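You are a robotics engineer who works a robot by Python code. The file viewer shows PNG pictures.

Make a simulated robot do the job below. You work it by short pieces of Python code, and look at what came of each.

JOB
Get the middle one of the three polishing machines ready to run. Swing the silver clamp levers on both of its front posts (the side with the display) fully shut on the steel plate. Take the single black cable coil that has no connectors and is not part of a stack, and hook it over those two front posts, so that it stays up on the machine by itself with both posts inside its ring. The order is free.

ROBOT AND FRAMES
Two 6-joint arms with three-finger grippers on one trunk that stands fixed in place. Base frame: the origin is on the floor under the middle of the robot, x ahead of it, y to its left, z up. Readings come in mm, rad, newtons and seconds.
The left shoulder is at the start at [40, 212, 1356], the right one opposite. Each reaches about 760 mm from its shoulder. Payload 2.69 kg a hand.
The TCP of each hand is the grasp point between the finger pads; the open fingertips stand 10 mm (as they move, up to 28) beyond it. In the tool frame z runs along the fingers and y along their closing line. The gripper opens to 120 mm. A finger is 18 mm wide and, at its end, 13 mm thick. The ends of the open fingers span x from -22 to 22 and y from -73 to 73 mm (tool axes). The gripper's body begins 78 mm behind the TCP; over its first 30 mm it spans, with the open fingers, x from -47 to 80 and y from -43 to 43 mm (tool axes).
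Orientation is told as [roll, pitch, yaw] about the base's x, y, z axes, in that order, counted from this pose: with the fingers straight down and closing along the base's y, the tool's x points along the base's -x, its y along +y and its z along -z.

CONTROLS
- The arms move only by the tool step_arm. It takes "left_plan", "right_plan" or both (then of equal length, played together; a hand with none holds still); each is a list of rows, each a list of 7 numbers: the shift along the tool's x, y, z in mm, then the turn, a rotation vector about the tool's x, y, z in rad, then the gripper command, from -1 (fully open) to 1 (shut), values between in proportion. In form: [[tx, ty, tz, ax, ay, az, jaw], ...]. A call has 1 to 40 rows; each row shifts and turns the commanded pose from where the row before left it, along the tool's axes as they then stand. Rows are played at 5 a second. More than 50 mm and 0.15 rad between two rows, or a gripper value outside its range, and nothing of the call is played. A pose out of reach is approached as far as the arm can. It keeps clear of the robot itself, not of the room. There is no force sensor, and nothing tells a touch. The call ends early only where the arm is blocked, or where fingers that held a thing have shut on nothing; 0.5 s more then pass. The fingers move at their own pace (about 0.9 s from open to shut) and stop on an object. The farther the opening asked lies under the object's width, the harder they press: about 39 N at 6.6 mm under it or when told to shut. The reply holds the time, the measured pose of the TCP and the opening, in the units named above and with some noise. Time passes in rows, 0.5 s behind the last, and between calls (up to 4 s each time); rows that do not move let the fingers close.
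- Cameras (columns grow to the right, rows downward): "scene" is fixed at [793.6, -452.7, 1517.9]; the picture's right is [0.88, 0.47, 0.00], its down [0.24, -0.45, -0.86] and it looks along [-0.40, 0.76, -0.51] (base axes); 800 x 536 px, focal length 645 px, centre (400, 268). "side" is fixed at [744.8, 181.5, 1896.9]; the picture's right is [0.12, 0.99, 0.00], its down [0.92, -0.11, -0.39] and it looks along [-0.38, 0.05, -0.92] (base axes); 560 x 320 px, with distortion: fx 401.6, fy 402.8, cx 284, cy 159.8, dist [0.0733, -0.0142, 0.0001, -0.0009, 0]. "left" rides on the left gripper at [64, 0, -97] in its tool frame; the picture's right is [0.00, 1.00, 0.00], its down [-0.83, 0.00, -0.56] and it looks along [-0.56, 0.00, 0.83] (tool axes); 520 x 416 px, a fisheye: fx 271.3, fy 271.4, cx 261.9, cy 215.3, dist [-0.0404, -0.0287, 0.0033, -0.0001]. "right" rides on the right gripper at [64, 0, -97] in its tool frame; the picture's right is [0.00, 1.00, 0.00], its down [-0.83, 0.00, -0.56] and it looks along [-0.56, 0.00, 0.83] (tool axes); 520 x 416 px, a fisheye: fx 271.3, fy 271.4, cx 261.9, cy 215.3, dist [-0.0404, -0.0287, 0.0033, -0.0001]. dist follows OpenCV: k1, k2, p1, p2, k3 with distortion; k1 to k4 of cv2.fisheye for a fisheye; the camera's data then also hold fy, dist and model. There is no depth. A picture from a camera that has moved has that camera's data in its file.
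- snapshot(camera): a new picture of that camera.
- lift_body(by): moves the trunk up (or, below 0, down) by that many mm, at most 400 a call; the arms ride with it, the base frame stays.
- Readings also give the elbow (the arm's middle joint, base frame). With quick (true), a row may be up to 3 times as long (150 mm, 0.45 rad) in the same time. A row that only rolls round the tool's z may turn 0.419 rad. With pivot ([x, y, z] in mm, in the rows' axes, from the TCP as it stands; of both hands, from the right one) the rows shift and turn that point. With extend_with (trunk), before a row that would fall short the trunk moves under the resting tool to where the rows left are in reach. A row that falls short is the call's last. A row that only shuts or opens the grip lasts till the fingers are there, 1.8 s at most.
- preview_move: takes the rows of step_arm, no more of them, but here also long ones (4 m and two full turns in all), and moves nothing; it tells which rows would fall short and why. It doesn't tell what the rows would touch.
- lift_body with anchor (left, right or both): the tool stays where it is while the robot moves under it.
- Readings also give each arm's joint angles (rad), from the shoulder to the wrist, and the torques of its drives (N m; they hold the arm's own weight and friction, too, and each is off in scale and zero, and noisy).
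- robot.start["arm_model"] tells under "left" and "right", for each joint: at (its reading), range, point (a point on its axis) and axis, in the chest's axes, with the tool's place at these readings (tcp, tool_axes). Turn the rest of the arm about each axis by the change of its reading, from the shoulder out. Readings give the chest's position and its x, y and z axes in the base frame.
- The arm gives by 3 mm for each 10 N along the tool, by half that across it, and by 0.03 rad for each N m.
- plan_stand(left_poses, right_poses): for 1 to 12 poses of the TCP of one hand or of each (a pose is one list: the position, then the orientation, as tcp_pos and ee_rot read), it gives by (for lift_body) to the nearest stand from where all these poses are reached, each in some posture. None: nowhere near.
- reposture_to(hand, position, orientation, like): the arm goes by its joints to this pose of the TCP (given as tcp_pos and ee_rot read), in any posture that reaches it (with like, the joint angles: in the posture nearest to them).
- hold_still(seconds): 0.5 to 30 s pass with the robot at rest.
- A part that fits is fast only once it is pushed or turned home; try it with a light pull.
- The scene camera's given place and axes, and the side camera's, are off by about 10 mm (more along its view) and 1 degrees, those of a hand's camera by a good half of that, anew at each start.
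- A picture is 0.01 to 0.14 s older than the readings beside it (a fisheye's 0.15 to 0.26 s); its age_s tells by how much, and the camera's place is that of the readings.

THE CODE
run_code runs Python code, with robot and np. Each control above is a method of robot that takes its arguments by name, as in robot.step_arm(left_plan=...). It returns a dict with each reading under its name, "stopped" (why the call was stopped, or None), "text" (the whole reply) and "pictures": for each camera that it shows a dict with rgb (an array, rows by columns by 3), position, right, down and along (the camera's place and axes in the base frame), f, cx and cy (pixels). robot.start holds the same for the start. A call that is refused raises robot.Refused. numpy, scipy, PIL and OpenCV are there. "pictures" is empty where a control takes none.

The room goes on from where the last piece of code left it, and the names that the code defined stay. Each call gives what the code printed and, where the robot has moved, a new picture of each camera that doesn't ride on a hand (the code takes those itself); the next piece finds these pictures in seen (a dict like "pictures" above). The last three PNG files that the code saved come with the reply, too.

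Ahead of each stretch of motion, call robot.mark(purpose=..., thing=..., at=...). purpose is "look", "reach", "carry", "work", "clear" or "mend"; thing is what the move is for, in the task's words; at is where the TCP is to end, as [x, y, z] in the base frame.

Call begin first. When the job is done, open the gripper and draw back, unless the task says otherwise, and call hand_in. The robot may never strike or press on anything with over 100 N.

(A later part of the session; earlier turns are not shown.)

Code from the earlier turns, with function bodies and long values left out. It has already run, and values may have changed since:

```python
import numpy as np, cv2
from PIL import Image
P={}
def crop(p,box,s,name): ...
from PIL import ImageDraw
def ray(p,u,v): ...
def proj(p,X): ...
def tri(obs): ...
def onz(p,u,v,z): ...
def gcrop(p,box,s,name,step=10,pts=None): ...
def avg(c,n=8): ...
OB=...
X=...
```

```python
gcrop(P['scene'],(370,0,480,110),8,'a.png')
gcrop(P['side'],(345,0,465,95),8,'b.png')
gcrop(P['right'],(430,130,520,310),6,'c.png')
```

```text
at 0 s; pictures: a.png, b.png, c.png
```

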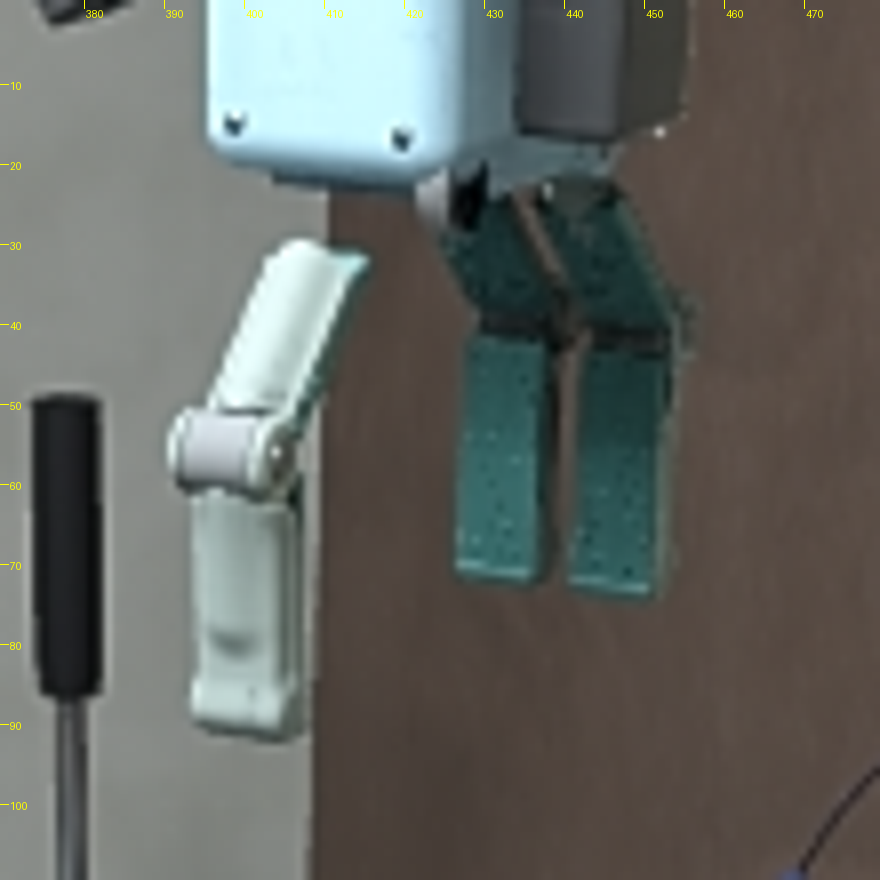

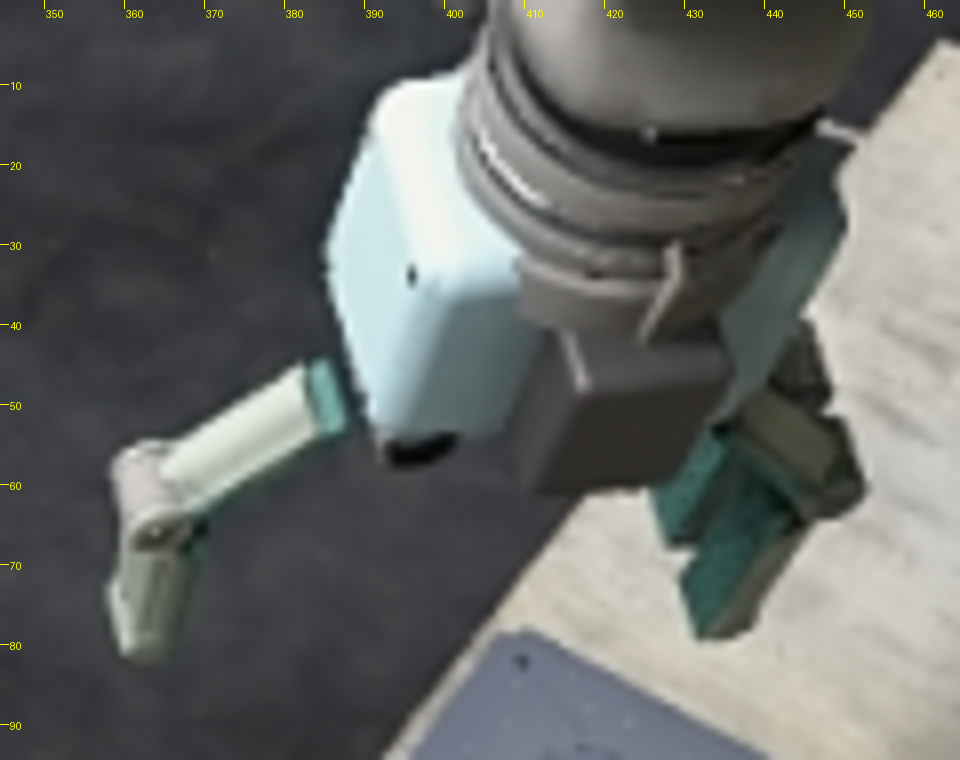

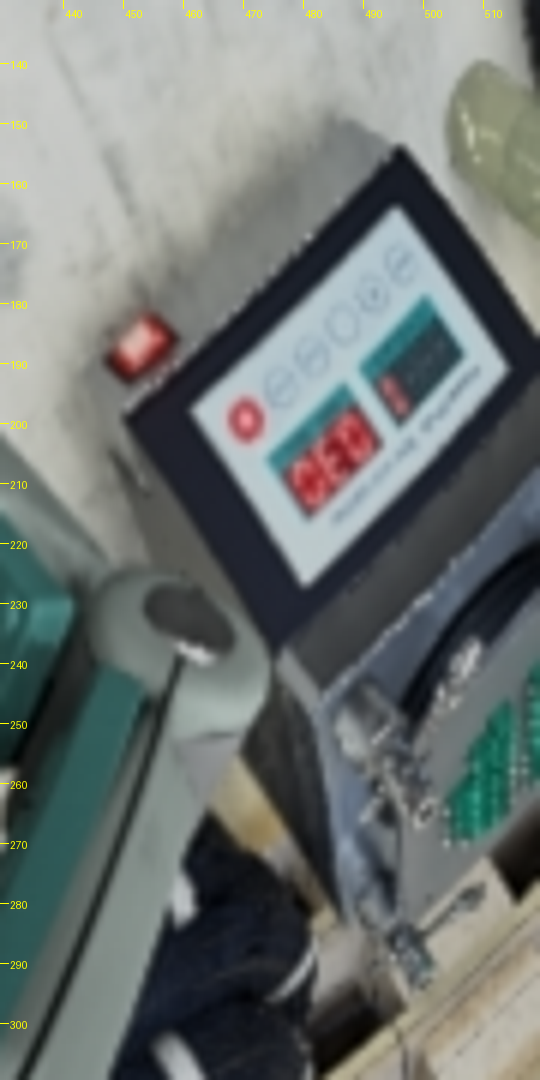

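```python
from scipy.spatial.transform import Rotation as Rot
from scipy.optimize import least_squares
def cp(x0,y0,s): return lambda x,y:(x0+x/s-.5,y0+y/s-.5)
sc=cp(520,270,4.5);sd=cp(295,230,8);lf=cp(175,190,7);rt=cp(430,130,6)
OB.update({
'gred':{'scene':sc(321,772),'side':sd(171,643),'left':lf(137,375),'right':rt(246,420)},
'g1':{'scene':sc(320,861),'side':sd(110,678),'left':lf(102,353),'right':rt(189,410)},
'g2':{'scene':sc(486,657),'left':lf(160,553),'right':rt(305,588)},
'g3':{'scene':sc(250,375),'side':sd(525,355),'left':lf(417,342),'right':rt(511,368)},
'g4':{'scene':sc(109,564),'side':sd(372,302),'left':lf(341,131),'right':rt(396,205)},
'gA':{'scene':sc(639,381),'left':lf(155,818)},
'gB':{'scene':sc(349,98),'side':sd(682,344),'left':lf(464,599)},
'gC':{'scene':sc(1110,290),'left':lf(512,1012)},
'gD':{'scene':sc(768,32),'left':lf(838,838)},
'ghB':{'scene':sc(411,188),'side':sd(681,454)},
'ghD':{'scene':sc(742,132),'left':lf(756,773)},
'ghC':{'scene':sc(993,339),'left':lf(511,909)},
'gBt':{'scene':sc(374,248),'side':sd(490,473),'left':lf(305,604)},
'gBn':{'side':sd(737,303),'left':lf(550,520)},
'gAt':{'scene':sc(427,368),'side':sd(345,607)},
'gDt':{'scene':sc(929,149),'left':lf(780,885)},
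'gDn':{'scene':sc(679,64),'side':sd(1192,655)},
'gCt':{'scene':sc(1008,240),'left':lf(662,928)},
'gCn':{'scene':sc(1130,408),'left':lf(453,970)},
'noz':{'scene':sc(275,108),'side':sd(982,163),'left':lf(876,290)},
})
def Rm(e): return Rot.from_euler('xyz',e).as_matrix()@np.diag([-1.,1,-1])
KN=[('scene',np.array([352.7,509,1255.9]),cp(370,0,8)(646,594)),('scene',np.array([308.7,509,1255.9]),cp(370,0,8)(456,577)),
    ('side',np.array([352.7,509,1255.9]),cp(345,0,8)(697,638)),
    ('left',np.array([308.7,509,1255.9]),cp(290,120,7)(762,322)),('left',np.array([352.7,509,1255.9]),cp(290,120,7)(637,822))]
MOUNT={'scene':'scene','side':'side','left':'left','right':'right'}
def adj(p,d):
    A=np.stack([p['right'],p['down'],p['along']],1)
    U,_,Vt=np.linalg.svd(A);A=U@Vt
    q=dict(p);q['position']=p['position']+A@d[:3]
    B=A@Rot.from_rotvec(d[3:]).as_matrix();q['right'],q['down'],q['along']=B.T
    return q
def BA(verbose=True):
    global Q,X,MD
    cams=['scene','side','left','right'];names=[k for k in OB if len(OB[k])>1]
    views=[v for v in P if v in MOUNT]
    hv=[v for v in views if MOUNT[v] in('left','right')]
    x0=np.concatenate([np.zeros(24+6*len(hv))]+[tri([(P[c],*uv) for c,uv in OB[k].items()])[0] for k in names])
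    def un(x):
        md={c:x[6*i:6*i+6]*[1,1,1,1e-3,1e-3,1e-3] for i,c in enumerate(cams)}
        vd={v:x[24+6*i:30+6*i]*[1,1,1,1e-3,1e-3,1e-3] for i,v in enumerate(hv)}
        q={v:adj(P[v],md[MOUNT[v]]+vd.get(v,0)) for v in views}
        return md,vd,q,dict(zip(names,x[24+6*len(hv):].reshape(-1,3)))
    def f(x):
        md,vd,q,Xs=un(x);r=[]
        for v in views:
            ks=[k for k in names if v in OB[k]]
            if ks:
                w=np.array([1.0 if k[-1] in 'tn' and k!='knot' or k=='noz' else 0.4 for k in ks])[:,None]
                r.append(((proj(q[v],[Xs[k] for k in ks])-np.array([OB[k][v] for k in ks]))/w).ravel())
        for c,Y,uv in KN: r.append((proj(q[c],Y)[0]-uv)/(1.0 if MOUNT[c] in('scene','side') else 2.5))
        for c in cams:
            s=np.array([8,8,14,.014,.014,.014])*(1 if c in('scene','side') else .5);r.append(md[c]/s)
        for v in hv: r.append(vd[v]/np.array([.5,.5,.5,.002,.002,.002]))
        for grp in (['A','B','C','D'],['hA','hB','hC','hD'],['p1','p2','p3','p4'],['gA','gB','gC','gD']):
            z=np.array([Xs[k][2] for k in grp]);r.append((z-z.mean())/.5)
        return np.concatenate(r)
    s=least_squares(f,x0,loss='soft_l1',f_scale=1.5)
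    MD,vd,Q,X=un(s.x)
    if verbose:
        print('rms',np.sqrt(np.mean(s.fun**2)))
        for c in cams: print(c,MD[c][:3].round(1),np.degrees(MD[c][3:]).round(2))
        for k in names: print(k,X[k].round(1),[round(float(np.linalg.norm(proj(Q[v],X[k])[0]-uv)),1) for v,uv in OB[k].items()])
        for c,Y,uv in KN: print(c,(proj(Q[c],Y)[0]-uv).round(1))
BA()
ang=lambda v:round(float(np.degrees(np.arctan2(v[1],v[0]))),1)
for a,b in [('A','B'),('A','C'),('C','D'),('B','D'),('A','At'),('An','A'),('B','Bt'),('Bn','B'),('D','Dt'),('gA','gB'),('gA','gAt'),('gB','gBt'),('gC','gCt'),('gD','gDt')]:
    print(a,b,ang(X[b]-X[a]),np.linalg.norm((X[b]-X[a])[:2]).round(1))
```

```text
rms 0.3963472054116391
scene [-2.7  6.2  2.5] [ 0.24 -0.75 -0.53]
side [1.8 0.3 1.9] [0.02 0.02 0.52]
left [-8.5  0.7 -5. ] [-0.06  0.03  0.03]
right [ 0.2 -0.6 -5.6] [ 0.13  0.11 -0.06]
A [515.5 550.5 994. ] [0.3, 0.3, 0.1]
B [405.2 663.  993.8] [0.1, 0.1, 0.1]
C [631.3 663.3 993.9] [0.3, 0.1, 0.5]
D [522.7 775.7 994.1] [0.3, 0.2]
At [461.9 571.3 973.6] [0.6, 0.6, 0.7]
An [538.9 541.5 969.4] [0.5, 0.3, 0.5]
Bt [413.1 603.  974.7] [0.4, 0.4, 0.3]
Bn [402.4 690.1 969.3] [0.0, 0.0]
hA [516.5 574.7 967.2] [0.1, 0.1]
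hB [430.2 660.8 967.2] [0.2, 0.2, 0.1]
hC [606.5 665.5 967.1] [0.1, 0.2, 0.1]
hD [521.1 750.8 967.1] [0.1, 0.1]
Dt [578.  754.  971.6] [0.1, 0.1]
knot [324.6 437.5 750.2] [0.1, 0.2, 0.0]
p1 [141.2 604.3 765.8] [0.1, 0.2, 0.1]
p2 [228.1 697.4 765.8] [0.1, 0.2, 0.1]
p3 [139.6 780.6 765.7] [0.2, 0.2, 0.3]
p4 [ 53.2 686.4 765.8] [0.0, 0.0]
red [454.9 526.2 832.6] [0.0, 0.1, 0.1]
d1 [461.9 507.4 814.5] [0.2, 0.2, 0.2]
d2 [493.2 539.7 887.9] [0.2, 0.4, 0.5]
d3 [392.9 641.4 889.3] [0.2, 0.2, 0.1]
d4 [360.8 610.1 815.3] [0.2, 0.4, 0.3]
gred [706.8 263.5 833.3] [0.1, 0.2, 0.2, 0.2]
g1 [713.8 244.9 814.8] [0.2, 0.1, 0.5, 0.1]
g2 [745.4 276.5 889. ] [0.0, 0.1, 0.1]
g3 [643.6 378.2 890. ] [0.2, 0.2, 0.5, 0.3]
g4 [612.6 347.2 814.7] [0.2, 0.3, 0.2, 0.3]
gA [767.1 288.8 994.8] [0.0, 0.1]
gB [656.  399.8 994.8] [0.1, 0.2, 0.4]
gC [883.1 403.1 995. ] [0.1, 0.4]
gD [771.7 514.3 994.7] [0.4, 0.5]
ghB [681.2 400.1 967.1] [0.2, 0.2]
ghD [772.2 489.5 967.1] [0.1, 0.2]
ghC [857.6 403.4 966.9] [0.2, 0.6]
gBt [680.4 347.4 974.8] [0.3, 0.7, 0.5]
gBn [645.2 423.3 972.4] [0.1, 0.1]
gAt [708.6 301.4 969. ] [0.0, 0.1]
gDt [829.4 500.  972.9] [0.3, 0.5]
gDn [746.4 521.3 969.7] [0.2, 0.2]
gCt [857.3 457.9 971.3] [0.4, 0.9]
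gCn [895.5 379.4 971.3] [0.2, 0.5]
noz [609.6 521.5 909.3] [0.5, 1.0, 0.3]
scene [0.5 0.1]
scene [-0.1 -1. ]
side [-0.2 -0. ]
left [-0.5 -0.7]
left [-1.  -0.5]
A B 134.4 157.7
A C 44.3 161.7
C D 134.0 156.3
B D 43.8 162.8
A At 158.7 57.5
An A 159.0 25.0
B Bt -82.4 60.6
Bn B -84.3 27.3
D Dt -21.4 59.4
gA gB 135.0 157.1
gA gAt 167.8 59.9
gB gBt -65.1 57.8
gC gCt 115.2 60.6
gD gDt -13.9 59.4
at 0 s; pictures: none, as the robot has not moved
```

```python
from scipy.ndimage import map_coordinates
def torus_sd(p,uv,c,R,a,b,n=np.array([0,0,1.])):
    out=[]
    for u,v in uv:
        o,d=ray(p,u,v);t0=(c-o)@d
        T=t0+np.linspace(-170,170,681);Y=o+T[:,None]*d-c
        h=Y@n;rho=np.linalg.norm(Y-h[:,None]*n,axis=1)
        out.append((np.sqrt(((rho-R)/a)**2+(h/b)**2).min()-1)*a)
    return np.array(out)
s_=cp(330,225,6);d_=cp(300,65,6);l_=cp(195,0,6)
E={'scene':[s_(*q) for q in [(91,650),(859,640),(440,401),(560,404),(700,447),(800,520),(450,904),(300,872),(170,785),(650,872),(780,800),(440,523),(560,528),(680,575),(730,640),(650,735),(500,764),(380,747),(320,545),(130,530)]],
'side':[d_(*q) for q in [(586,600),(300,360),(450,395),(560,505),(340,826),(200,790),(130,730),(520,755),(494,610),(440,485),(380,455),(340,743),(240,712),(190,655),(450,705),(165,580),(220,470),(85,600),(150,430)]],
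'left':[l_(*q) for q in [(775,470),(680,255),(600,192),(720,650),(600,750),(420,796),(250,755),(130,640),(84,480),(160,270),(400,157),(662,470),(600,335),(520,282),(600,620),(420,688),(280,640),(215,550),(195,470),(250,325),(400,260)]]}
def f(x): return np.concatenate([torus_sd(Q[c],E[c],x[:3],*x[3:]) for c in E])
s=least_squares(f,[320,440,770,100,18,18],diff_step=1e-3,loss='soft_l1')
print(s.x.round(1),s.fun.round(1));COIL=s.x
for k,uvs in {'deck screw':[('scene',cp(480,175,8)(571,691)),('side',cp(400,140,8)(248,627))],'deck screw2':[('scene',cp(480,175,8)(988,627)),('side',cp(400,140,8)(570,851))]}.items():
    print(k,tri([(Q[c],*uv) for c,uv in uvs]))
print('edge',onz(Q['side'],*d_(0,895),750),onz(Q['side'],*d_(690,0),750))
# plate edges in machine frame
M0=(X['A']+X['B'])/2; mb=np.array([np.cos(np.radians(44.3)),np.sin(np.radians(44.3)),0]); ml=np.array([-mb[1],mb[0],0])
mf=lambda Y:np.array([(Y-M0)@mb,(Y-M0)@ml,Y[2]]).round(1)
for q in [(450,178),(262,468),(350,330),(520,170),(930,415),(260,565),(660,820)]: print(mf(onz(Q['side'],*cp(400,140,8)(*q),967)))
for k in ['A','B','C','D','hA','hB','hC','hD','At','Bt','d1','d2','noz']: print(k,mf(X[k]))
gcrop(P['scene'],(605,340,695,405),14,'a.png')
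gcrop(P['scene'],(270,260,400,340),8,'b.png')
```

```text
[310.8 451.4 770.8 104.   20.7  20.9] [-0.4  0.  -1.1 -0.1 -0.7 -1.4  0.1 -1.2 -4.6 -1.8 -1.9  1.8  0.8  0.5
  0.1 -1.2  0.2  2.3  0.6  0.3  1.4  1.  -0.1  0.7 -0.8  2.1  2.9 -1.3
  1.3 -0.9  1.2 -0.6 -0.9  1.3 -0.   0.  -0.8 -0.8 -1.6  0.7  0.9  2.7
  0.7 -1.1  0.2  1.8  0.5 -0.7  0.6  0.2 -1.   1.1  1.7 -0.8 -0.2 -0.7
  1.  -0.5 -2.8 -0.4]
deck screw (array([540.33961311, 565.29721176, 932.76919375]), [0.3, 0.3])
deck screw2 (array([616.4498667 , 638.04004886, 934.43726255]), [0.1, 0.1])
edge [441.0940269  264.91176398 750.        ] [-22.62355871 726.1995198  750.        ]
[1.00e-01 6.15e+01 9.67e+02]
[  2.6 -55.3 967. ]
[  1.2  -1.  967. ]
[ 15.3  76.9 967. ]
[146.2  79.9 967. ]
[ 17.1 -81.7 967. ]
[141.3 -77.3 967. ]
A [ 2.00e-01 -7.88e+01  9.94e+02]
B [-2.000e-01  7.880e+01  9.938e+02]
C [161.9 -78.9 993.9]
D [162.6  77.4 994.1]
hA [ 17.8 -62.1 967.2]
hB [ 16.2  59.8 967.2]
hC [145.6 -60.  967.1]
hD [144.1  60.7 967.1]
At [-23.6 -26.4 973.6]
Bt [-36.4  30.3 974.7]
d1 [-68.3 -72.1 814.5]
d2 [-23.3 -70.9 887.9]
noz [  47.3 -165.2  909.3]
at 0 s; pictures: a.png, b.png
```

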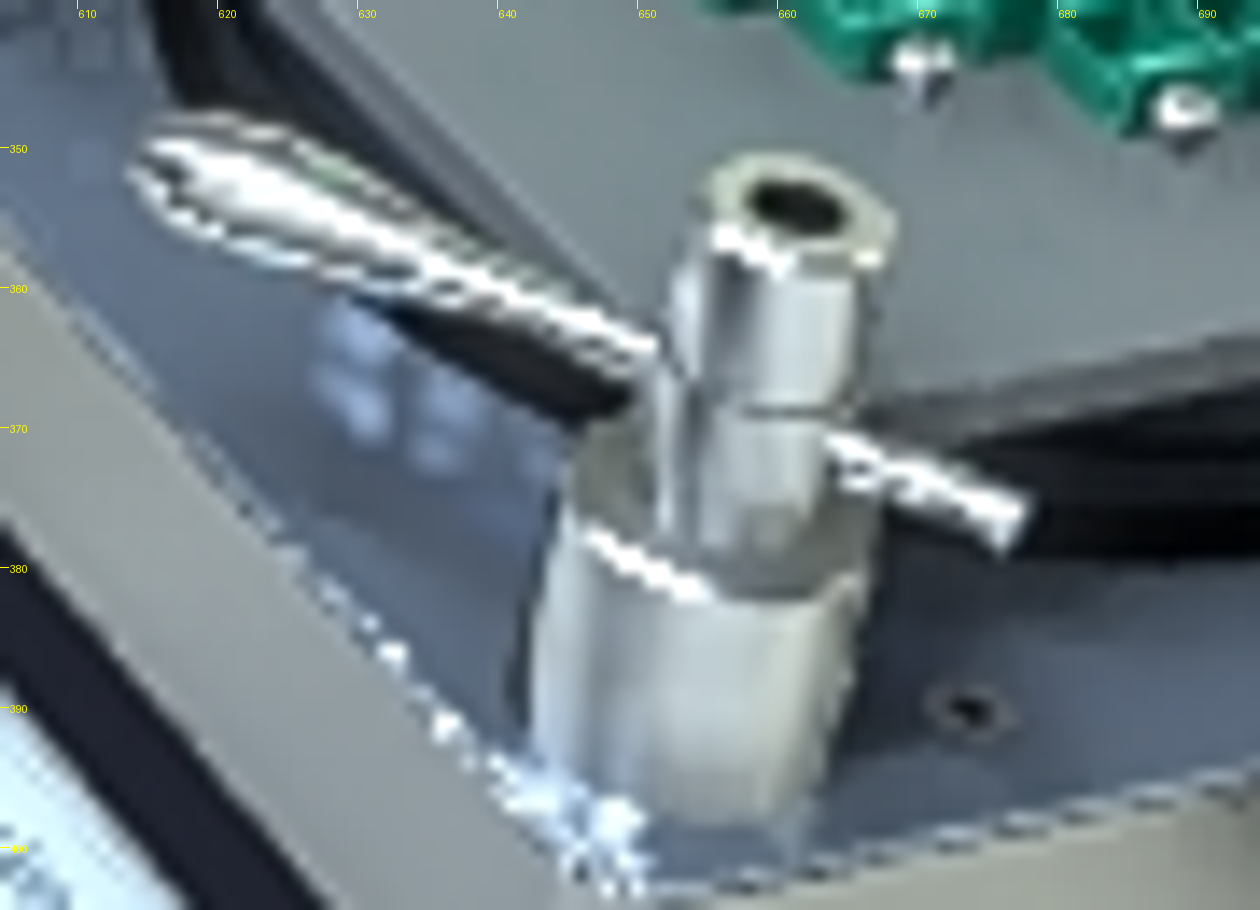

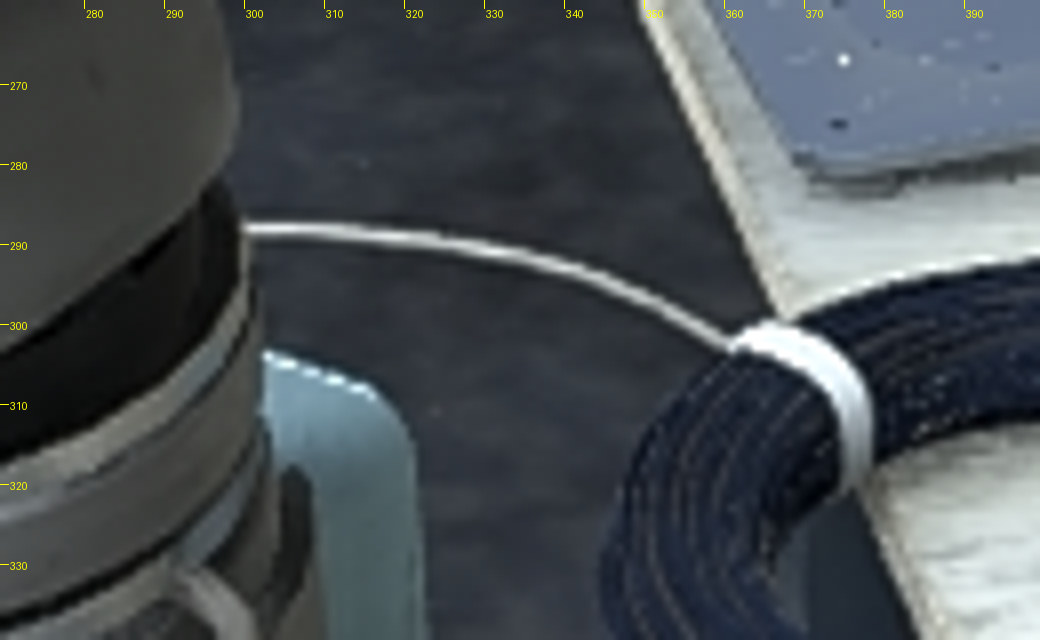

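```python
def ortho(p,c,z,half,s,ex=np.array([0,1.,0]),ey=np.array([1.,0,0]),circ=(),pts=(),grid=None):
    n=int(2*half*s);g=(np.arange(n)+.5)/s-half
    U,V=np.meshgrid(g,g);c=np.array([c[0],c[1],z],float)
    Y=c+U.reshape(-1,1)*ex+V.reshape(-1,1)*ey
    uv=proj(p,Y).reshape(n,n,2).astype(np.float32)
    im=Image.fromarray(cv2.remap(p['rgb'],uv[...,0],uv[...,1],cv2.INTER_CUBIC));d=ImageDraw.Draw(im)
    tp=lambda Y:(((np.array([Y[0],Y[1],z])-c)@ex+half)*s,((np.array([Y[0],Y[1],z])-c)@ey+half)*s)
    for Y,r in circ:
        x,y=tp(Y);d.ellipse([x-r*s,y-r*s,x+r*s,y+r*s],outline='red')
    for Y in pts:
        x,y=tp(Y);d.ellipse([x-2,y-2,x+2,y+2],fill='lime')
    return im
def bright(p,g=.55):
    q=dict(p);q['rgb']=(255*(p['rgb']/255.)**g).astype(np.uint8);return q
ims=[ortho(bright(Q[c]),COIL,771,140,2.6,circ=[(COIL,83.3),(COIL,124.7)]) for c in ['left','side']]
Image.fromarray(np.hstack([np.array(i) for i in ims])).save('a.png')
def u(a): return np.array([np.cos(np.radians(a)),np.sin(np.radians(a)),0])
def pose(p,yaw): return [float(v) for v in p]+[0.,0.,float(np.radians(yaw))]
A=X['A'].copy();B=X['B'].copy();A[2]=B[2]=988
L=[pose(A+50*u(t),t-180) for t in (159,215,272)]+[pose(B+50*u(t),t-180) for t in (278,225,177)]
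print(robot.plan_stand(left_poses=L)['text'])
L2=[pose(A+50*u(t),t-360) for t in (159,215,272)]
print(robot.plan_stand(left_poses=L2)['text'])
for t in (0,45,90,135,180,225,270,315):
    print(t,robot.plan_stand(left_poses=[pose(COIL[:3]+104*u(t)+[0,0,10],(t-90+90)%180-90)])['text'])
```

```text
by: None
by: None
0 by: -300.0
45 by: -300.0
90 by: -300.0
135 by: -100.0
180 by: -100.0
225 by: -100.0
270 by: -100.0
315 by: -200.0
at 0 s; pictures: scene, side, a.png
```

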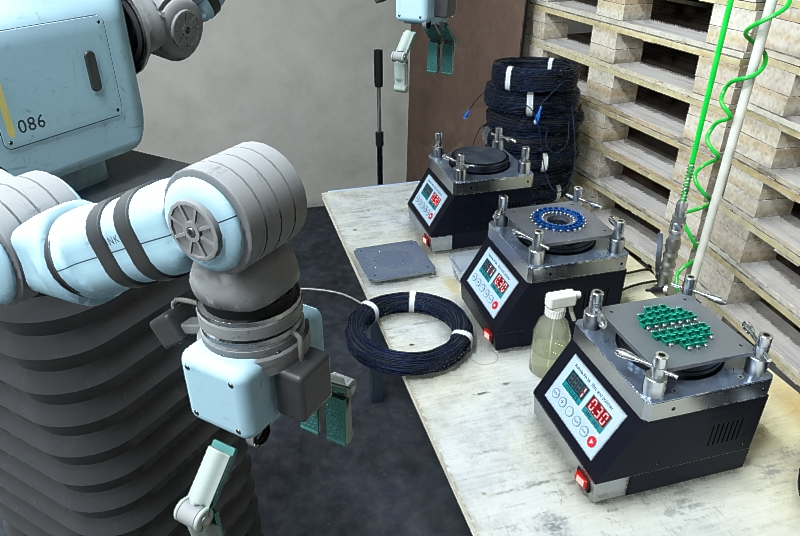

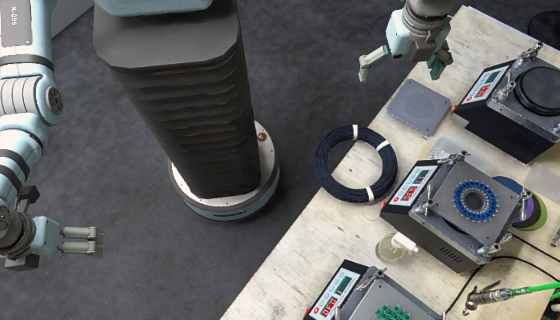

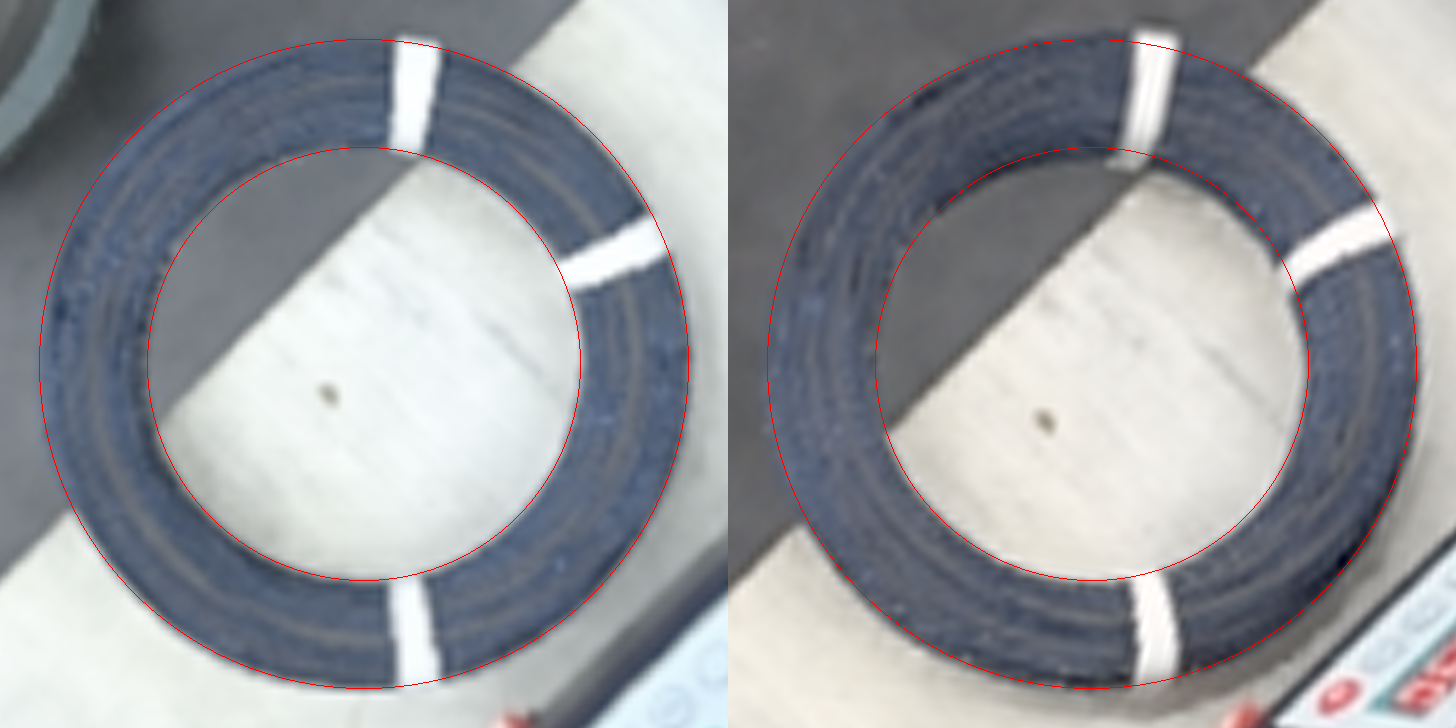

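```python
AM=robot.start['arm_model']['left']
at=np.array(AM['at']);rng=np.array(AM['range']);pts_=np.array(AM['point']);axs=np.array(AM['axis'])
JI=[0,1,3,4,5,6]
def fk(q,chest,all=False):
    R=np.eye(3);t=np.zeros(3);J=[]
    for i in JI:
        J.append(R@pts_[i]+t+chest)
        Ri=Rot.from_rotvec(axs[i]/np.linalg.norm(axs[i])*(q[i]-at[i])).as_matrix()
        t=t+R@(pts_[i]-Ri@pts_[i]);R=R@Ri
    p=R@np.array(AM['tcp'])+t+chest;Rt=R@np.array(AM['tool_axes']).T
    return (p,Rt,J) if all else (p,Rt)
def ik(p,R,q0,chest):
    def f(x):
        q=np.zeros(7);q[JI]=x;pp,RR=fk(q,chest)
        return np.concatenate([pp-p,200*Rot.from_matrix(RR@R.T).as_rotvec()])
    s=least_squares(f,np.clip(np.array(q0)[JI],rng[JI,0]+1e-4,rng[JI,1]-1e-4),bounds=(rng[JI,0],rng[JI,1]))
    q=np.zeros(7);q[JI]=s.x;return q,np.linalg.norm(s.fun)
CH=np.array(robot.start['chest position'])
for e in (0.035,.2,.4,.6,.8):
    q=at.copy();q[3]=e;J=fk(q,CH,True)[2];print(e,np.linalg.norm(J[4]-J[1]))
def RT(yaw,tilt=0,tdir=44.3):
    # lean the finger direction towards tdir
    return Rot.from_rotvec(np.radians(tilt)*u(tdir-90)).as_matrix()@Rm([0,0,np.radians(yaw)])
print(RT(0,20)[:,2])
for dz in (0,-100,-150):
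  for tilt in (10,15,20,25):
    q=at.copy();print('dz',dz,'tilt',tilt)
    for Pp,t in [(A,159),(A,215),(A,272),(B,278),(B,225),(B,177)]:
        R=RT(t-180,tilt);p=Pp+50*u(t);p[2]=971;p=p-18*R[:,2]
        q,e=ik(p,R,q,CH+[0,0,dz]);print('   ',t,q[JI].round(2),round(e,1))
```

```text
0.035 532.8910112622561
0.2 534.9050719443668
0.4 532.5185571685079
0.6 524.8667024392745
0.8 512.0284384413039
[ 0.24478133  0.2388721  -0.93969262]
dz 0 tilt 10
    159 [-1.15  2.29  1.25  2.45 -0.38 -0.61] 61.5
    215 [-1.15  2.37  1.32  2.41 -0.36  0.51] 52.8
    272 [-1.15  2.46  1.32  2.46 -0.34  1.54] 72.4
    278 [-1.15  2.14  1.18  2.46 -0.43  1.3 ] 45.3
    225 [-1.15  2.06  1.16  2.47 -0.46  0.28] 29.1
    177 [-1.15  1.99  1.08  2.52 -0.49 -0.69] 38.0
dz 0 tilt 15
    159 [-1.15  2.28  1.29  2.28 -0.31 -0.45] 54.0
    215 [-1.15  2.37  1.37  2.18 -0.29  0.74] 46.2
    272 [-1.15  2.47  1.36  2.25 -0.28  1.75] 66.1
    278 [-1.15  2.13  1.23  2.33 -0.34  1.42] 36.9
    225 [-1.15  2.04  1.2   2.35 -0.37  0.39] 20.3
    177 [-1.15  1.98  1.11  2.45 -0.4  -0.63] 28.6
dz 0 tilt 20
    159 [-1.15  2.28  1.33  1.98 -0.25 -0.16] 48.2
    215 [-1.15  2.37  1.42  1.8  -0.24  1.11] 41.5
    272 [-1.15  2.47  1.4   1.91 -0.23  2.08] 61.4
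    278 [-1.15  2.12  1.28  2.08 -0.26  1.66] 30.1
    225 [-1.15  2.03  1.26  2.12 -0.28  0.61] 12.9
    177 [-1.15  1.96  1.16  2.33 -0.3  -0.52] 20.5
dz 0 tilt 25
    159 [ 0.52  0.72  1.07  0.43 -1.3  -0.68] 0.0
    215 [ 0.47  0.65  1.25  0.35 -1.41  0.41] 0.0
    272 [ 0.65  0.52  1.04  0.2  -1.36  1.35] 0.0
    278 [ 0.3   0.92  1.15  0.67 -1.22  1.41] 0.0
    225 [ 0.05  1.08  1.27  0.86 -1.1   0.58] 0.0
    177 [ 0.08  1.11  1.09  0.96 -1.03 -0.43] 0.0
dz -100 tilt 10
    159 [-1.15  2.37  0.92  2.74 -0.79 -0.86] 11.7
    215 [-1.15  2.46  0.99  2.73 -0.78  0.23] 0.0
    272 [-1.15  2.54  1.    2.76 -0.72  1.29] 18.7
    278 [-1.14  2.23  0.85  2.72 -0.86  1.07] 0.0
    225 [-0.94  2.07  1.02  2.43 -0.83  0.24] 0.0
    177 [-1.1   2.07  0.77  2.68 -0.91 -0.85] 0.0
dz -100 tilt 15
    159 [-1.15  2.38  0.95  2.69 -0.71 -0.81] 0.0
    215 [-1.07  2.44  1.17  2.53 -0.62  0.41] 0.0
    272 [-1.15  2.55  1.04  2.68 -0.64  1.36] 8.1
    278 [-1.01  2.17  1.05  2.47 -0.7   1.25] 0.0
    225 [-0.79  1.98  1.19  2.12 -0.74  0.45] 0.0
    177 [-0.89  1.97  0.99  2.34 -0.77 -0.64] 0.0
dz -100 tilt 20
    159 [-1.07  2.35  1.13  2.44 -0.55 -0.6 ] 0.0
    215 [-1.01  2.42  1.31  2.24 -0.5   0.67] 0.0
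    272 [-1.14  2.56  1.11  2.55 -0.55  1.5 ] 0.0
    278 [-0.9   2.11  1.21  2.16 -0.58  1.49] 0.0
    225 [-0.64  1.87  1.33  1.77 -0.73  0.68] 0.0
    177 [-0.7   1.86  1.16  1.96 -0.72 -0.41] 0.0
dz -100 tilt 25
    159 [-1.01  2.32  1.27  2.09 -0.44 -0.29] 0.0
    215 [-0.97  2.4   1.43  1.86 -0.42  1.03] 0.0
    272 [-1.1   2.55  1.25  2.23 -0.43  1.8 ] 0.0
    278 [-0.82  2.05  1.35  1.8  -0.52  1.78] 0.0
    225 [-0.44  1.71  1.45  1.41 -0.82  0.86] 0.0
    177 [-0.4   1.65  1.3   1.49 -0.84 -0.2 ] 0.0
dz -150 tilt 10
    159 [-1.13  2.4   0.75  2.78 -1.   -0.91] 0.0
    215 [-1.01  2.45  1.02  2.65 -0.88  0.26] 0.0
    272 [-1.15  2.57  0.8   2.84 -0.96  1.2 ] 4.3
    278 [-0.97  2.22  0.88  2.58 -0.97  1.13] 0.0
    225 [-0.74  2.05  1.05  2.29 -0.97  0.3 ] 0.0
    177 [-0.88  2.05  0.81  2.48 -1.03 -0.77] 0.0
dz -150 tilt 15
    159 [-1.    2.37  0.99  2.58 -0.81 -0.76] 0.0
    215 [-0.92  2.43  1.19  2.46 -0.74  0.43] 0.0
    272 [-1.08  2.57  0.97  2.7  -0.81  1.33] 0.0
    278 [-0.83  2.15  1.08  2.34 -0.83  1.31] 0.0
    225 [-0.57  1.95  1.22  1.99 -0.92  0.49] 0.0
    177 [-0.65  1.94  1.02  2.15 -0.94 -0.57] 0.0
dz -150 tilt 20
    159 [-0.91  2.33  1.16  2.35 -0.67 -0.57] 0.0
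    215 [-0.86  2.4   1.34  2.22 -0.62  0.65] 0.0
    272 [-1.    2.55  1.15  2.5  -0.65  1.51] 0.0
    278 [-0.71  2.08  1.24  2.06 -0.75  1.52] 0.0
    225 [-0.38  1.81  1.36  1.66 -0.96  0.67] 0.0
    177 [-0.41  1.8   1.19  1.77 -0.95 -0.37] 0.0
dz -150 tilt 25
    159 [-0.84  2.29  1.31  2.06 -0.57 -0.31] 0.0
    215 [-0.81  2.38  1.47  1.92 -0.55  0.93] 0.0
    272 [-0.95  2.54  1.29  2.24 -0.53  1.76] 0.0
    278 [-0.6   2.01  1.38  1.75 -0.71  1.74] 0.0
    225 [-0.07  1.57  1.46  1.29 -1.18  0.75] 3.5
    177 [-0.07  1.57  1.29  1.37 -1.14 -0.28] 5.1
at 0 s; pictures: none, as the robot has not moved
```

```python
TIP=27.5
def lever_pose(Pp,t,side,gap,ztip,tilt=15,r=53,clear=0.):
    # side +1: twin fingers push (ccw); side -1: single finger pushes (cw)
    R=RT(t-180,tilt)
    n=-side*R[:,1]   # pad normal
    h=np.array([Pp[0],Pp[1],971.])+r*u(t)
    c=h-n*(5.5+clear)
    c=c+R[:,2]*(ztip-c[2])/R[2,2]
    loc=np.array([-13. if side>0 else 0.,side*gap/2,TIP])
    return c-R@loc,R
qb=np.array([.5,.7,0,1.1,.4,-1.3,-.7])
for dz in (-100,-130,-160):
  for tilt in (15,18):
    q=qb.copy();print('dz',dz,'tilt',tilt)
    for Pp,t,sd_ in [(A,159,1),(A,215,1),(A,280,1),(B,278,-1),(B,225,-1),(B,170,-1)]:
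        p,R=lever_pose(Pp,t,sd_,36,966,tilt,r=53 if sd_>0 else 50)
        q,e=ik(p,R,q,CH+[0,0,dz]);print('   ',t,p.round(),q[JI].round(2),round(e,1))
  for p in (COIL[:3]-104*mb+[0,0,8],COIL[:3]-104*mb+[0,0,120],COIL[:3]-70*mb+[0,0,230],M0-130*mb+[0,0,70],M0-96*mb+[0,0,50],M0-96*mb):
    q,e=ik(p,RT(-45.7),q,CH+[0,0,dz]);print('   coil',p.round(),q[JI].round(2),round(e,1),fk(q,CH+[0,0,dz],True)[2][2].round())
```

```text
dz -100 tilt 15
    159 [446. 559. 987.] [ 0.74  0.82  1.13  0.52 -1.73 -0.74] 0.0
    215 [465. 499. 988.] [ 0.73  0.7   1.29  0.43 -1.85  0.35] 0.0
    280 [535. 483. 995.] [ 1.05  0.51  0.81  0.15 -1.67  1.36] 0.0
    278 [396. 608. 989.] [ 0.58  1.02  1.14  0.76 -1.65  1.31] 0.0
    225 [357. 632. 993.] [ 0.36  1.21  1.19  1.   -1.54  0.41] 0.0
    170 [353. 680. 996.] [ 0.65  1.13  0.84  0.8  -1.54 -0.85] 0.0
dz -100 tilt 18
    159 [445. 559. 985.] [ 0.66  0.84  1.22  0.55 -1.7  -0.69] 0.0
    215 [464. 498. 987.] [ 0.67  0.71  1.37  0.44 -1.82  0.39] 0.0
    280 [534. 482. 994.] [ 0.98  0.51  0.94  0.16 -1.68  1.39] 0.0
    278 [395. 608. 988.] [ 0.48  1.06  1.23  0.81 -1.59  1.38] 0.0
    225 [356. 632. 992.] [ 0.21  1.28  1.28  1.09 -1.42  0.51] 0.0
    170 [352. 679. 997.] [ 0.49  1.19  0.97  0.93 -1.46 -0.74] 0.0
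   coil [236. 379. 779.] [-0.31  0.73  1.87  0.69 -1.49 -0.6 ] 0.0 [1.00e+00 4.08e+02 1.04e+03]
   coil [236. 379. 891.] [-0.42  1.26  2.2   1.08 -1.4  -0.19] 0.0 [  30.  491. 1164.]
   coil [ 261.  403. 1001.] [-0.15  1.57  2.17  1.49 -1.5  -0.19] 13.9 [  68.  505. 1252.]
   coil [ 367.  516. 1064.] [-0.58  2.16  1.38  2.25 -1.1  -0.98] 0.0 [ 154.  455. 1377.]
   coil [ 392.  540. 1044.] [-0.83  2.25  1.13  2.49 -1.07 -1.19] 0.0 [ 195.  440. 1360.]
   coil [392. 540. 994.] [-0.98  2.26  1.11  2.58 -0.94 -1.24] 0.0 [ 211.  439. 1336.]
dz -130 tilt 15
    159 [446. 559. 987.] [ 0.8   0.83  1.15  0.51 -1.81 -0.75] 0.0
    215 [465. 499. 988.] [ 0.79  0.71  1.31  0.43 -1.93  0.34] 0.0
    280 [535. 483. 995.] [ 1.11  0.51  0.84  0.14 -1.74  1.35] 0.0
    278 [396. 608. 989.] [ 0.65  1.04  1.16  0.75 -1.73  1.3 ] 0.0
    225 [357. 632. 993.] [ 0.43  1.23  1.21  1.   -1.62  0.41] 0.0
    170 [353. 680. 996.] [ 0.73  1.14  0.86  0.77 -1.62 -0.85] 0.0
dz -130 tilt 18
    159 [445. 559. 985.] [ 0.73  0.86  1.24  0.54 -1.78 -0.7 ] 0.0
    215 [464. 498. 987.] [ 0.74  0.72  1.39  0.44 -1.9   0.38] 0.0
    280 [534. 482. 994.] [ 1.03  0.52  0.97  0.15 -1.75  1.38] 0.0
    278 [395. 608. 988.] [ 0.55  1.09  1.25  0.81 -1.67  1.38] 0.0
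    225 [356. 632. 992.] [ 0.27  1.32  1.3   1.11 -1.49  0.51] 0.0
    170 [352. 679. 997.] [ 0.56  1.21  0.99  0.91 -1.55 -0.75] 0.0
   coil [236. 379. 779.] [-0.33  0.83  1.97  0.78 -1.52 -0.5 ] 0.0 [   3.  429. 1031.]
   coil [236. 379. 891.] [-0.53  1.57  2.25  1.22 -1.18 -0.04] 3.5 [  65.  505. 1212.]
   coil [ 261.  403. 1001.] [-0.02  1.57  2.18  1.56 -1.61 -0.19] 15.5 [  69.  505. 1226.]
   coil [ 367.  516. 1064.] [-0.51  2.18  1.36  2.26 -1.18 -0.99] 0.0 [ 147.  452. 1358.]
   coil [ 392.  540. 1044.] [-0.75  2.25  1.11  2.47 -1.15 -1.18] 0.0 [ 188.  439. 1343.]
   coil [392. 540. 994.] [-0.88  2.25  1.13  2.52 -1.01 -1.2 ] 0.0 [ 201.  440. 1321.]
dz -160 tilt 15
    159 [446. 559. 987.] [ 0.88  0.84  1.16  0.49 -1.89 -0.77] 0.0
    215 [465. 499. 988.] [ 0.87  0.71  1.32  0.41 -2.    0.32] 0.0
    280 [535. 483. 995.] [ 1.17  0.51  0.84  0.11 -1.8   1.33] 0.0
    278 [396. 608. 989.] [ 0.73  1.05  1.17  0.72 -1.82  1.28] 0.0
    225 [357. 632. 993.] [ 0.53  1.24  1.21  0.97 -1.71  0.39] 0.0
    170 [353. 680. 996.] [ 0.84  1.15  0.86  0.7  -1.71 -0.88] 0.0
dz -160 tilt 18
    159 [445. 559. 985.] [ 0.8   0.86  1.25  0.53 -1.86 -0.72] 0.0
    215 [464. 498. 987.] [ 0.81  0.72  1.4   0.42 -1.98  0.36] 0.0
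    280 [534. 482. 994.] [ 1.1   0.52  0.97  0.13 -1.82  1.36] 0.0
    278 [395. 608. 988.] [ 0.63  1.09  1.26  0.79 -1.75  1.36] 0.0
    225 [356. 632. 992.] [ 0.36  1.33  1.3   1.1  -1.58  0.49] 0.0
    170 [352. 679. 997.] [ 0.67  1.22  0.99  0.86 -1.64 -0.77] 0.0
   coil [236. 379. 779.] [-0.35  0.96  2.06  0.88 -1.52 -0.4 ] 0.0 [   9.  451. 1028.]
   coil [236. 379. 891.] [-0.4   1.57  2.29  1.31 -1.31 -0.04] 11.3 [  67.  505. 1186.]
   coil [ 261.  403. 1001.] [ 0.11  1.57  2.17  1.64 -1.71 -0.19] 14.8 [  69.  505. 1199.]
   coil [ 367.  516. 1064.] [-0.46  2.21  1.33  2.28 -1.26 -1.  ] 0.0 [ 143.  448. 1340.]
   coil [ 392.  540. 1044.] [-0.69  2.27  1.09  2.47 -1.23 -1.19] 0.0 [ 183.  436. 1324.]
   coil [392. 540. 994.] [-0.8   2.25  1.12  2.49 -1.09 -1.19] 0.0 [ 192.  440. 1305.]
at 0 s; pictures: none, as the robot has not moved
```

```python
def eul(R): return Rot.from_matrix(R@np.diag([-1.,1,-1])).as_euler('xyz')
pl=lambda p,R:[float(v) for v in p]+[float(v) for v in eul(R)]
L=[pl(*lever_pose(Pp,t,sd_,36,966,15,r=53 if sd_>0 else 50)) for Pp,t,sd_ in [(A,159,1),(A,215,1),(A,280,1),(B,278,-1),(B,225,-1),(B,170,-1)]]
print(robot.plan_stand(left_poses=L)['text'])
Lc=[pl(p,RT(-45.7)) for p in (COIL[:3]-104*mb+[0,0,8],[290,360,900],[330,380,1040],M0-96*mb+[0,0,50],M0-96*mb)]
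print(robot.plan_stand(left_poses=Lc)['text'],robot.plan_stand(left_poses=L+Lc)['text'])
for l in Lc: print(robot.plan_stand(left_poses=[l])['text'])
pA,RA=lever_pose(A,159,1,36,967,15,clear=3)
p0=pA-RA[:,2]*105
q,e=ik(p0,RA,qb,CH+[0,0,-80]);print(p0,q,e)
for s in np.linspace(0,1,9):
    p,R,J=fk(at+(q-at)*s,CH+[0,0,-80],True);print(p.round(),R[:,2].round(2),J[2].round(),J[4].round())
```

```text
by: None
by: -100.0 by: None
by: -100.0
by: 0.0
by: 0.0
by: -100.0
by: -100.0
[ 427.4761465   542.74830331 1089.3466906 ] [ 0.8224714   0.89025746  0.          1.34026535  0.58722121 -2.00493261
 -0.67173158] 3.629358856119673e-13
[ 332.  448. 1186.] [ 0. -0. -1.] [  94.  449. 1443.] [ 332.  449. 1406.]
[ 330.  493. 1185.] [ 0.08  0.04 -1.  ] [  73.  474. 1407.] [ 313.  483. 1405.]
[ 330.  530. 1177.] [ 0.14  0.09 -0.99] [  61.  492. 1366.] [ 299.  511. 1394.]
[ 333.  560. 1162.] [ 0.19  0.12 -0.97] [  60.  502. 1322.] [ 292.  533. 1377.]
[ 341.  580. 1143.] [ 0.21  0.15 -0.97] [  70.  505. 1278.] [ 294.  546. 1356.]
[ 354.  588. 1123.] [ 0.22  0.17 -0.96] [  90.  500. 1239.] [ 305.  550. 1334.]
[ 374.  584. 1105.] [ 0.22  0.18 -0.96] [ 120.  487. 1207.] [ 326.  545. 1316.]
[ 399.  569. 1093.] [ 0.21  0.18 -0.96] [ 156.  467. 1184.] [ 354.  529. 1305.]
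[ 427.  543. 1089.] [ 0.19  0.18 -0.97] [ 195.  440. 1171.] [ 387.  503. 1302.]
at 0 s; pictures: scene, side
```

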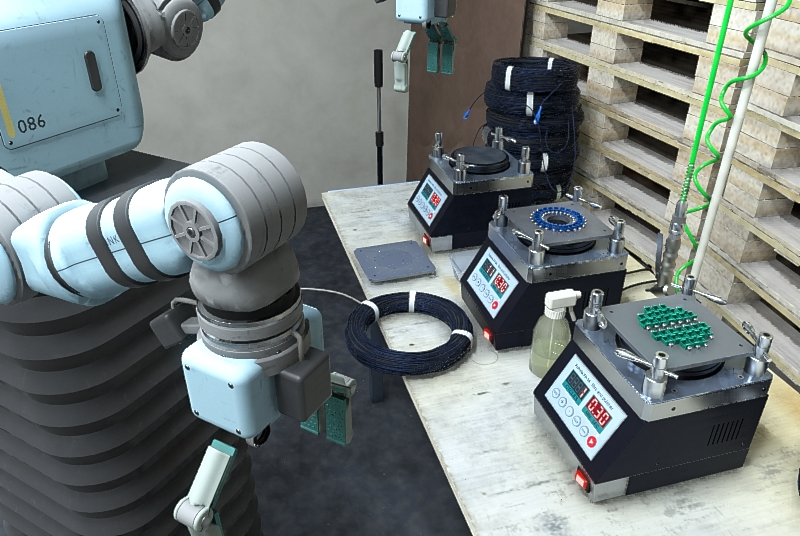

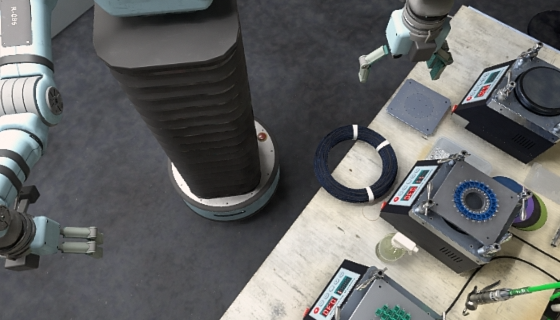

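```python
for tilt in (15,20,25):
    out=[]
    for Pp,t,sd_ in [(A,159,1),(A,215,1),(A,270,1),(A,280,1),(B,278,-1),(B,225,-1),(B,179,-1),(B,170,-1)]:
        p,R=lever_pose(Pp,t,sd_,36,966,tilt,r=53 if sd_>0 else 50)
        w=p-220.4*R[:,2]-CH-pts_[1]
        out.append((t,robot.plan_stand(left_poses=[pl(p,R)])['by'],int(np.linalg.norm(w)),int(np.linalg.norm(w+[0,0,100]))))
    print(tilt,out)
def state(r):
    return np.array(r['left_tcp_pos'],float),Rm(r['left_ee_rot'])
def row(p0,R0,p1,R1,j): return [float(v) for v in R0.T@(p1-p0)]+[float(v) for v in Rot.from_matrix(R0.T@R1).as_rotvec()]+[float(j)]
ps,Rs=state(robot.start)
for Pp,t,sd_ in [(A,159,1),(A,270,1),(B,179,-1)]:
    p,R=lever_pose(Pp,t,sd_,36,966,15,r=53 if sd_>0 else 50)
    print(robot.preview_move(left_plan=[row(ps,Rs,p,R,0)])['text'])
print(robot.preview_move(left_plan=[row(ps,Rs,COIL[:3]-104*mb+[0,0,8],RT(-45.7),0)])['text'])
```

```text
15 [(159, -100.0, 501, 480), (215, -100.0, 481, 459), (270, -100.0, 519, 500), (280, None, 530, 511), (278, -100.0, 499, 478), (225, -100.0, 493, 472), (179, -100.0, 520, 501), (170, None, 527, 509)]
20 [(159, -100.0, 486, 461), (215, -100.0, 466, 441), (270, -100.0, 503, 481), (280, -100.0, 513, 492), (278, -100.0, 483, 460), (225, -100.0, 476, 453), (179, -100.0, 503, 482), (170, -100.0, 510, 489)]
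25 [(159, -200.0, 472, 445), (215, -100.0, 452, 424), (270, -100.0, 487, 463), (280, -100.0, 497, 474), (278, -200.0, 469, 442), (225, 0.0, 461, 435), (179, -100.0, 486, 463), (170, -100.0, 493, 471)]
left hand would fall short: row 1 (row 1: joint 1 at its end (1 is at the shoulder); short by 54.0 mm and 0.087 rad; another posture of the arm reaches the last pose; with extend_with the robot looks for a place from which the rows are in reach)
left hand would fall short: row 1 (row 1: joint 1, 2 at its end (1 is at the shoulder); short by 76.0 mm and 0.367 rad; another posture of the arm reaches the last pose; with extend_with the robot looks for a place from which the rows are in reach)
left hand would fall short: row 1 (row 1: joint 1 at its end (1 is at the shoulder); short by 41.0 mm and 0.035 rad; another posture of the arm reaches the last pose; with extend_with the robot looks for a place from which the rows are in reach)
left hand would fall short: row 1 (row 1: joint 1 at its end (1 is at the shoulder); short by 177.0 mm and 0.279 rad; another posture of the arm reaches the last pose; with extend_with the robot looks for a place from which the rows are in reach)
at 0 s; pictures: scene, side
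```

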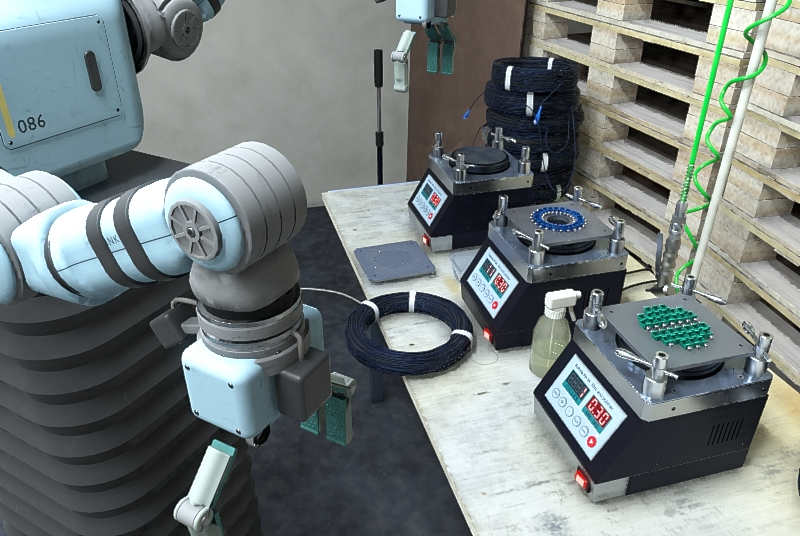

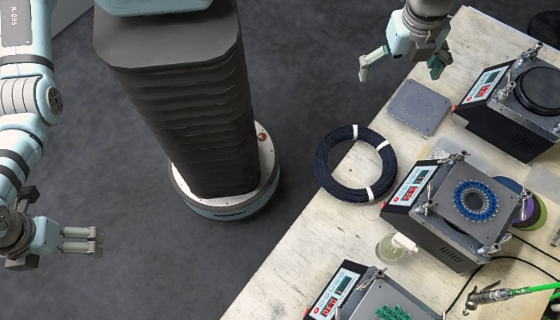

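```python
pA,RA=lever_pose(A,159,1,36,967,17,clear=3)
p0=pA-RA[:,2]*88
q0,e=ik(p0,RA,qb,CH+[0,0,-65]);print(p0,q0,e)
robot.mark(purpose='reach',thing='clamp lever on the right front post of the middle machine',at=[float(v) for v in pA])
r=robot.lift_body(by=-65);print(r['text'])
r=robot.reposture_to(hand='left',position=[float(v) for v in p0],orientation=[float(v) for v in eul(RA)],like=[float(v) for v in q0]);print(r['text'])
def shot(name):
    P[name]=avg('left');MOUNT[name]='left';Q[name]=adj(P[name],MD['left']);return Q[name]
shot('L1')
gcrop(Q['L1'],(0,0,520,416),2.5,'a.png',20,pts=[X[k] for k in ['A','B','C','D','At','An','Bt','Bn','hA','hB','hC','hD','red','d1','d2','d3','d4','knot']])
```

```text
[ 428.16732603  543.42279717 1071.08375918] [ 0.68608029  0.90868962  0.          1.38913711  0.63355832 -1.88696573
 -0.61178007] 2.2945098264088916e-13
time_s: 1.4
left_tcp_pos: [330.0, 449.4, 1200.1]
left_ee_rot: [-0.002, -0.001, 0.0]
left_finger_gap: 120.1
left_joint angles: [-0.15, 2.199, 0.0, 1.686, 2.182, -1.353, 0.096]
left_joint torques: [6.59, 8.72, -0.6, -2.08, -0.05, 0.17, 0.04]
left_elbow: [93.8, 451.8, 1457.1]
right_tcp_pos: [551.1, -212.7, 1072.6]
right_ee_rot: [0.002, 0.0, 0.001]
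right_finger_gap: 119.9
right_joint angles: [1.216, 0.0, 0.0, 0.794, 0.0, -2.011, 0.0]
right_joint torques: [17.16, 0.42, 0.69, 4.45, 0.0, -0.1, 0.08]
right_elbow: [325.2, -212.2, 1216.6]
trunk travel left (down, up): [-418.0, 80.0]
chest position: [-0.5, 0.3, 1291.3]
chest axes: [[1.0, 0.0, 0.0001], [0.0, 1.0, 0.0], [-0.0001, 0.0, 1.0]]
time_s: 3.6
left_tcp_pos: [428.2, 543.2, 1070.8]
left_ee_rot: [0.268, -0.122, -0.381]
left_finger_gap: 120.1
left_joint angles: [0.695, 0.902, 0.0, 1.384, 0.625, -1.894, -0.616]
left_joint torques: [10.0, 8.12, -0.71, 4.09, -0.08, 0.56, 0.03]
left_elbow: [179.7, 438.8, 1168.5]
right_tcp_pos: [552.7, -212.1, 1071.4]
right_ee_rot: [0.002, 0.0, 0.001]
right_finger_gap: 119.9
right_joint angles: [1.216, 0.0, 0.0, 0.794, 0.0, -2.012, 0.0]
right_joint torques: [17.97, 0.66, 0.8, 4.31, 0.03, -0.15, 0.09]
right_elbow: [325.0, -212.1, 1214.0]
trunk travel left (down, up): [-418.0, 80.0]
chest position: [0.1, -0.3, 1291.6]
chest axes: [[1.0, -0.0001, -0.0002], [0.0001, 1.0, -0.0002], [0.0002, 0.0002, 1.0]]
at 4 s; pictures: scene, side, a.png
```

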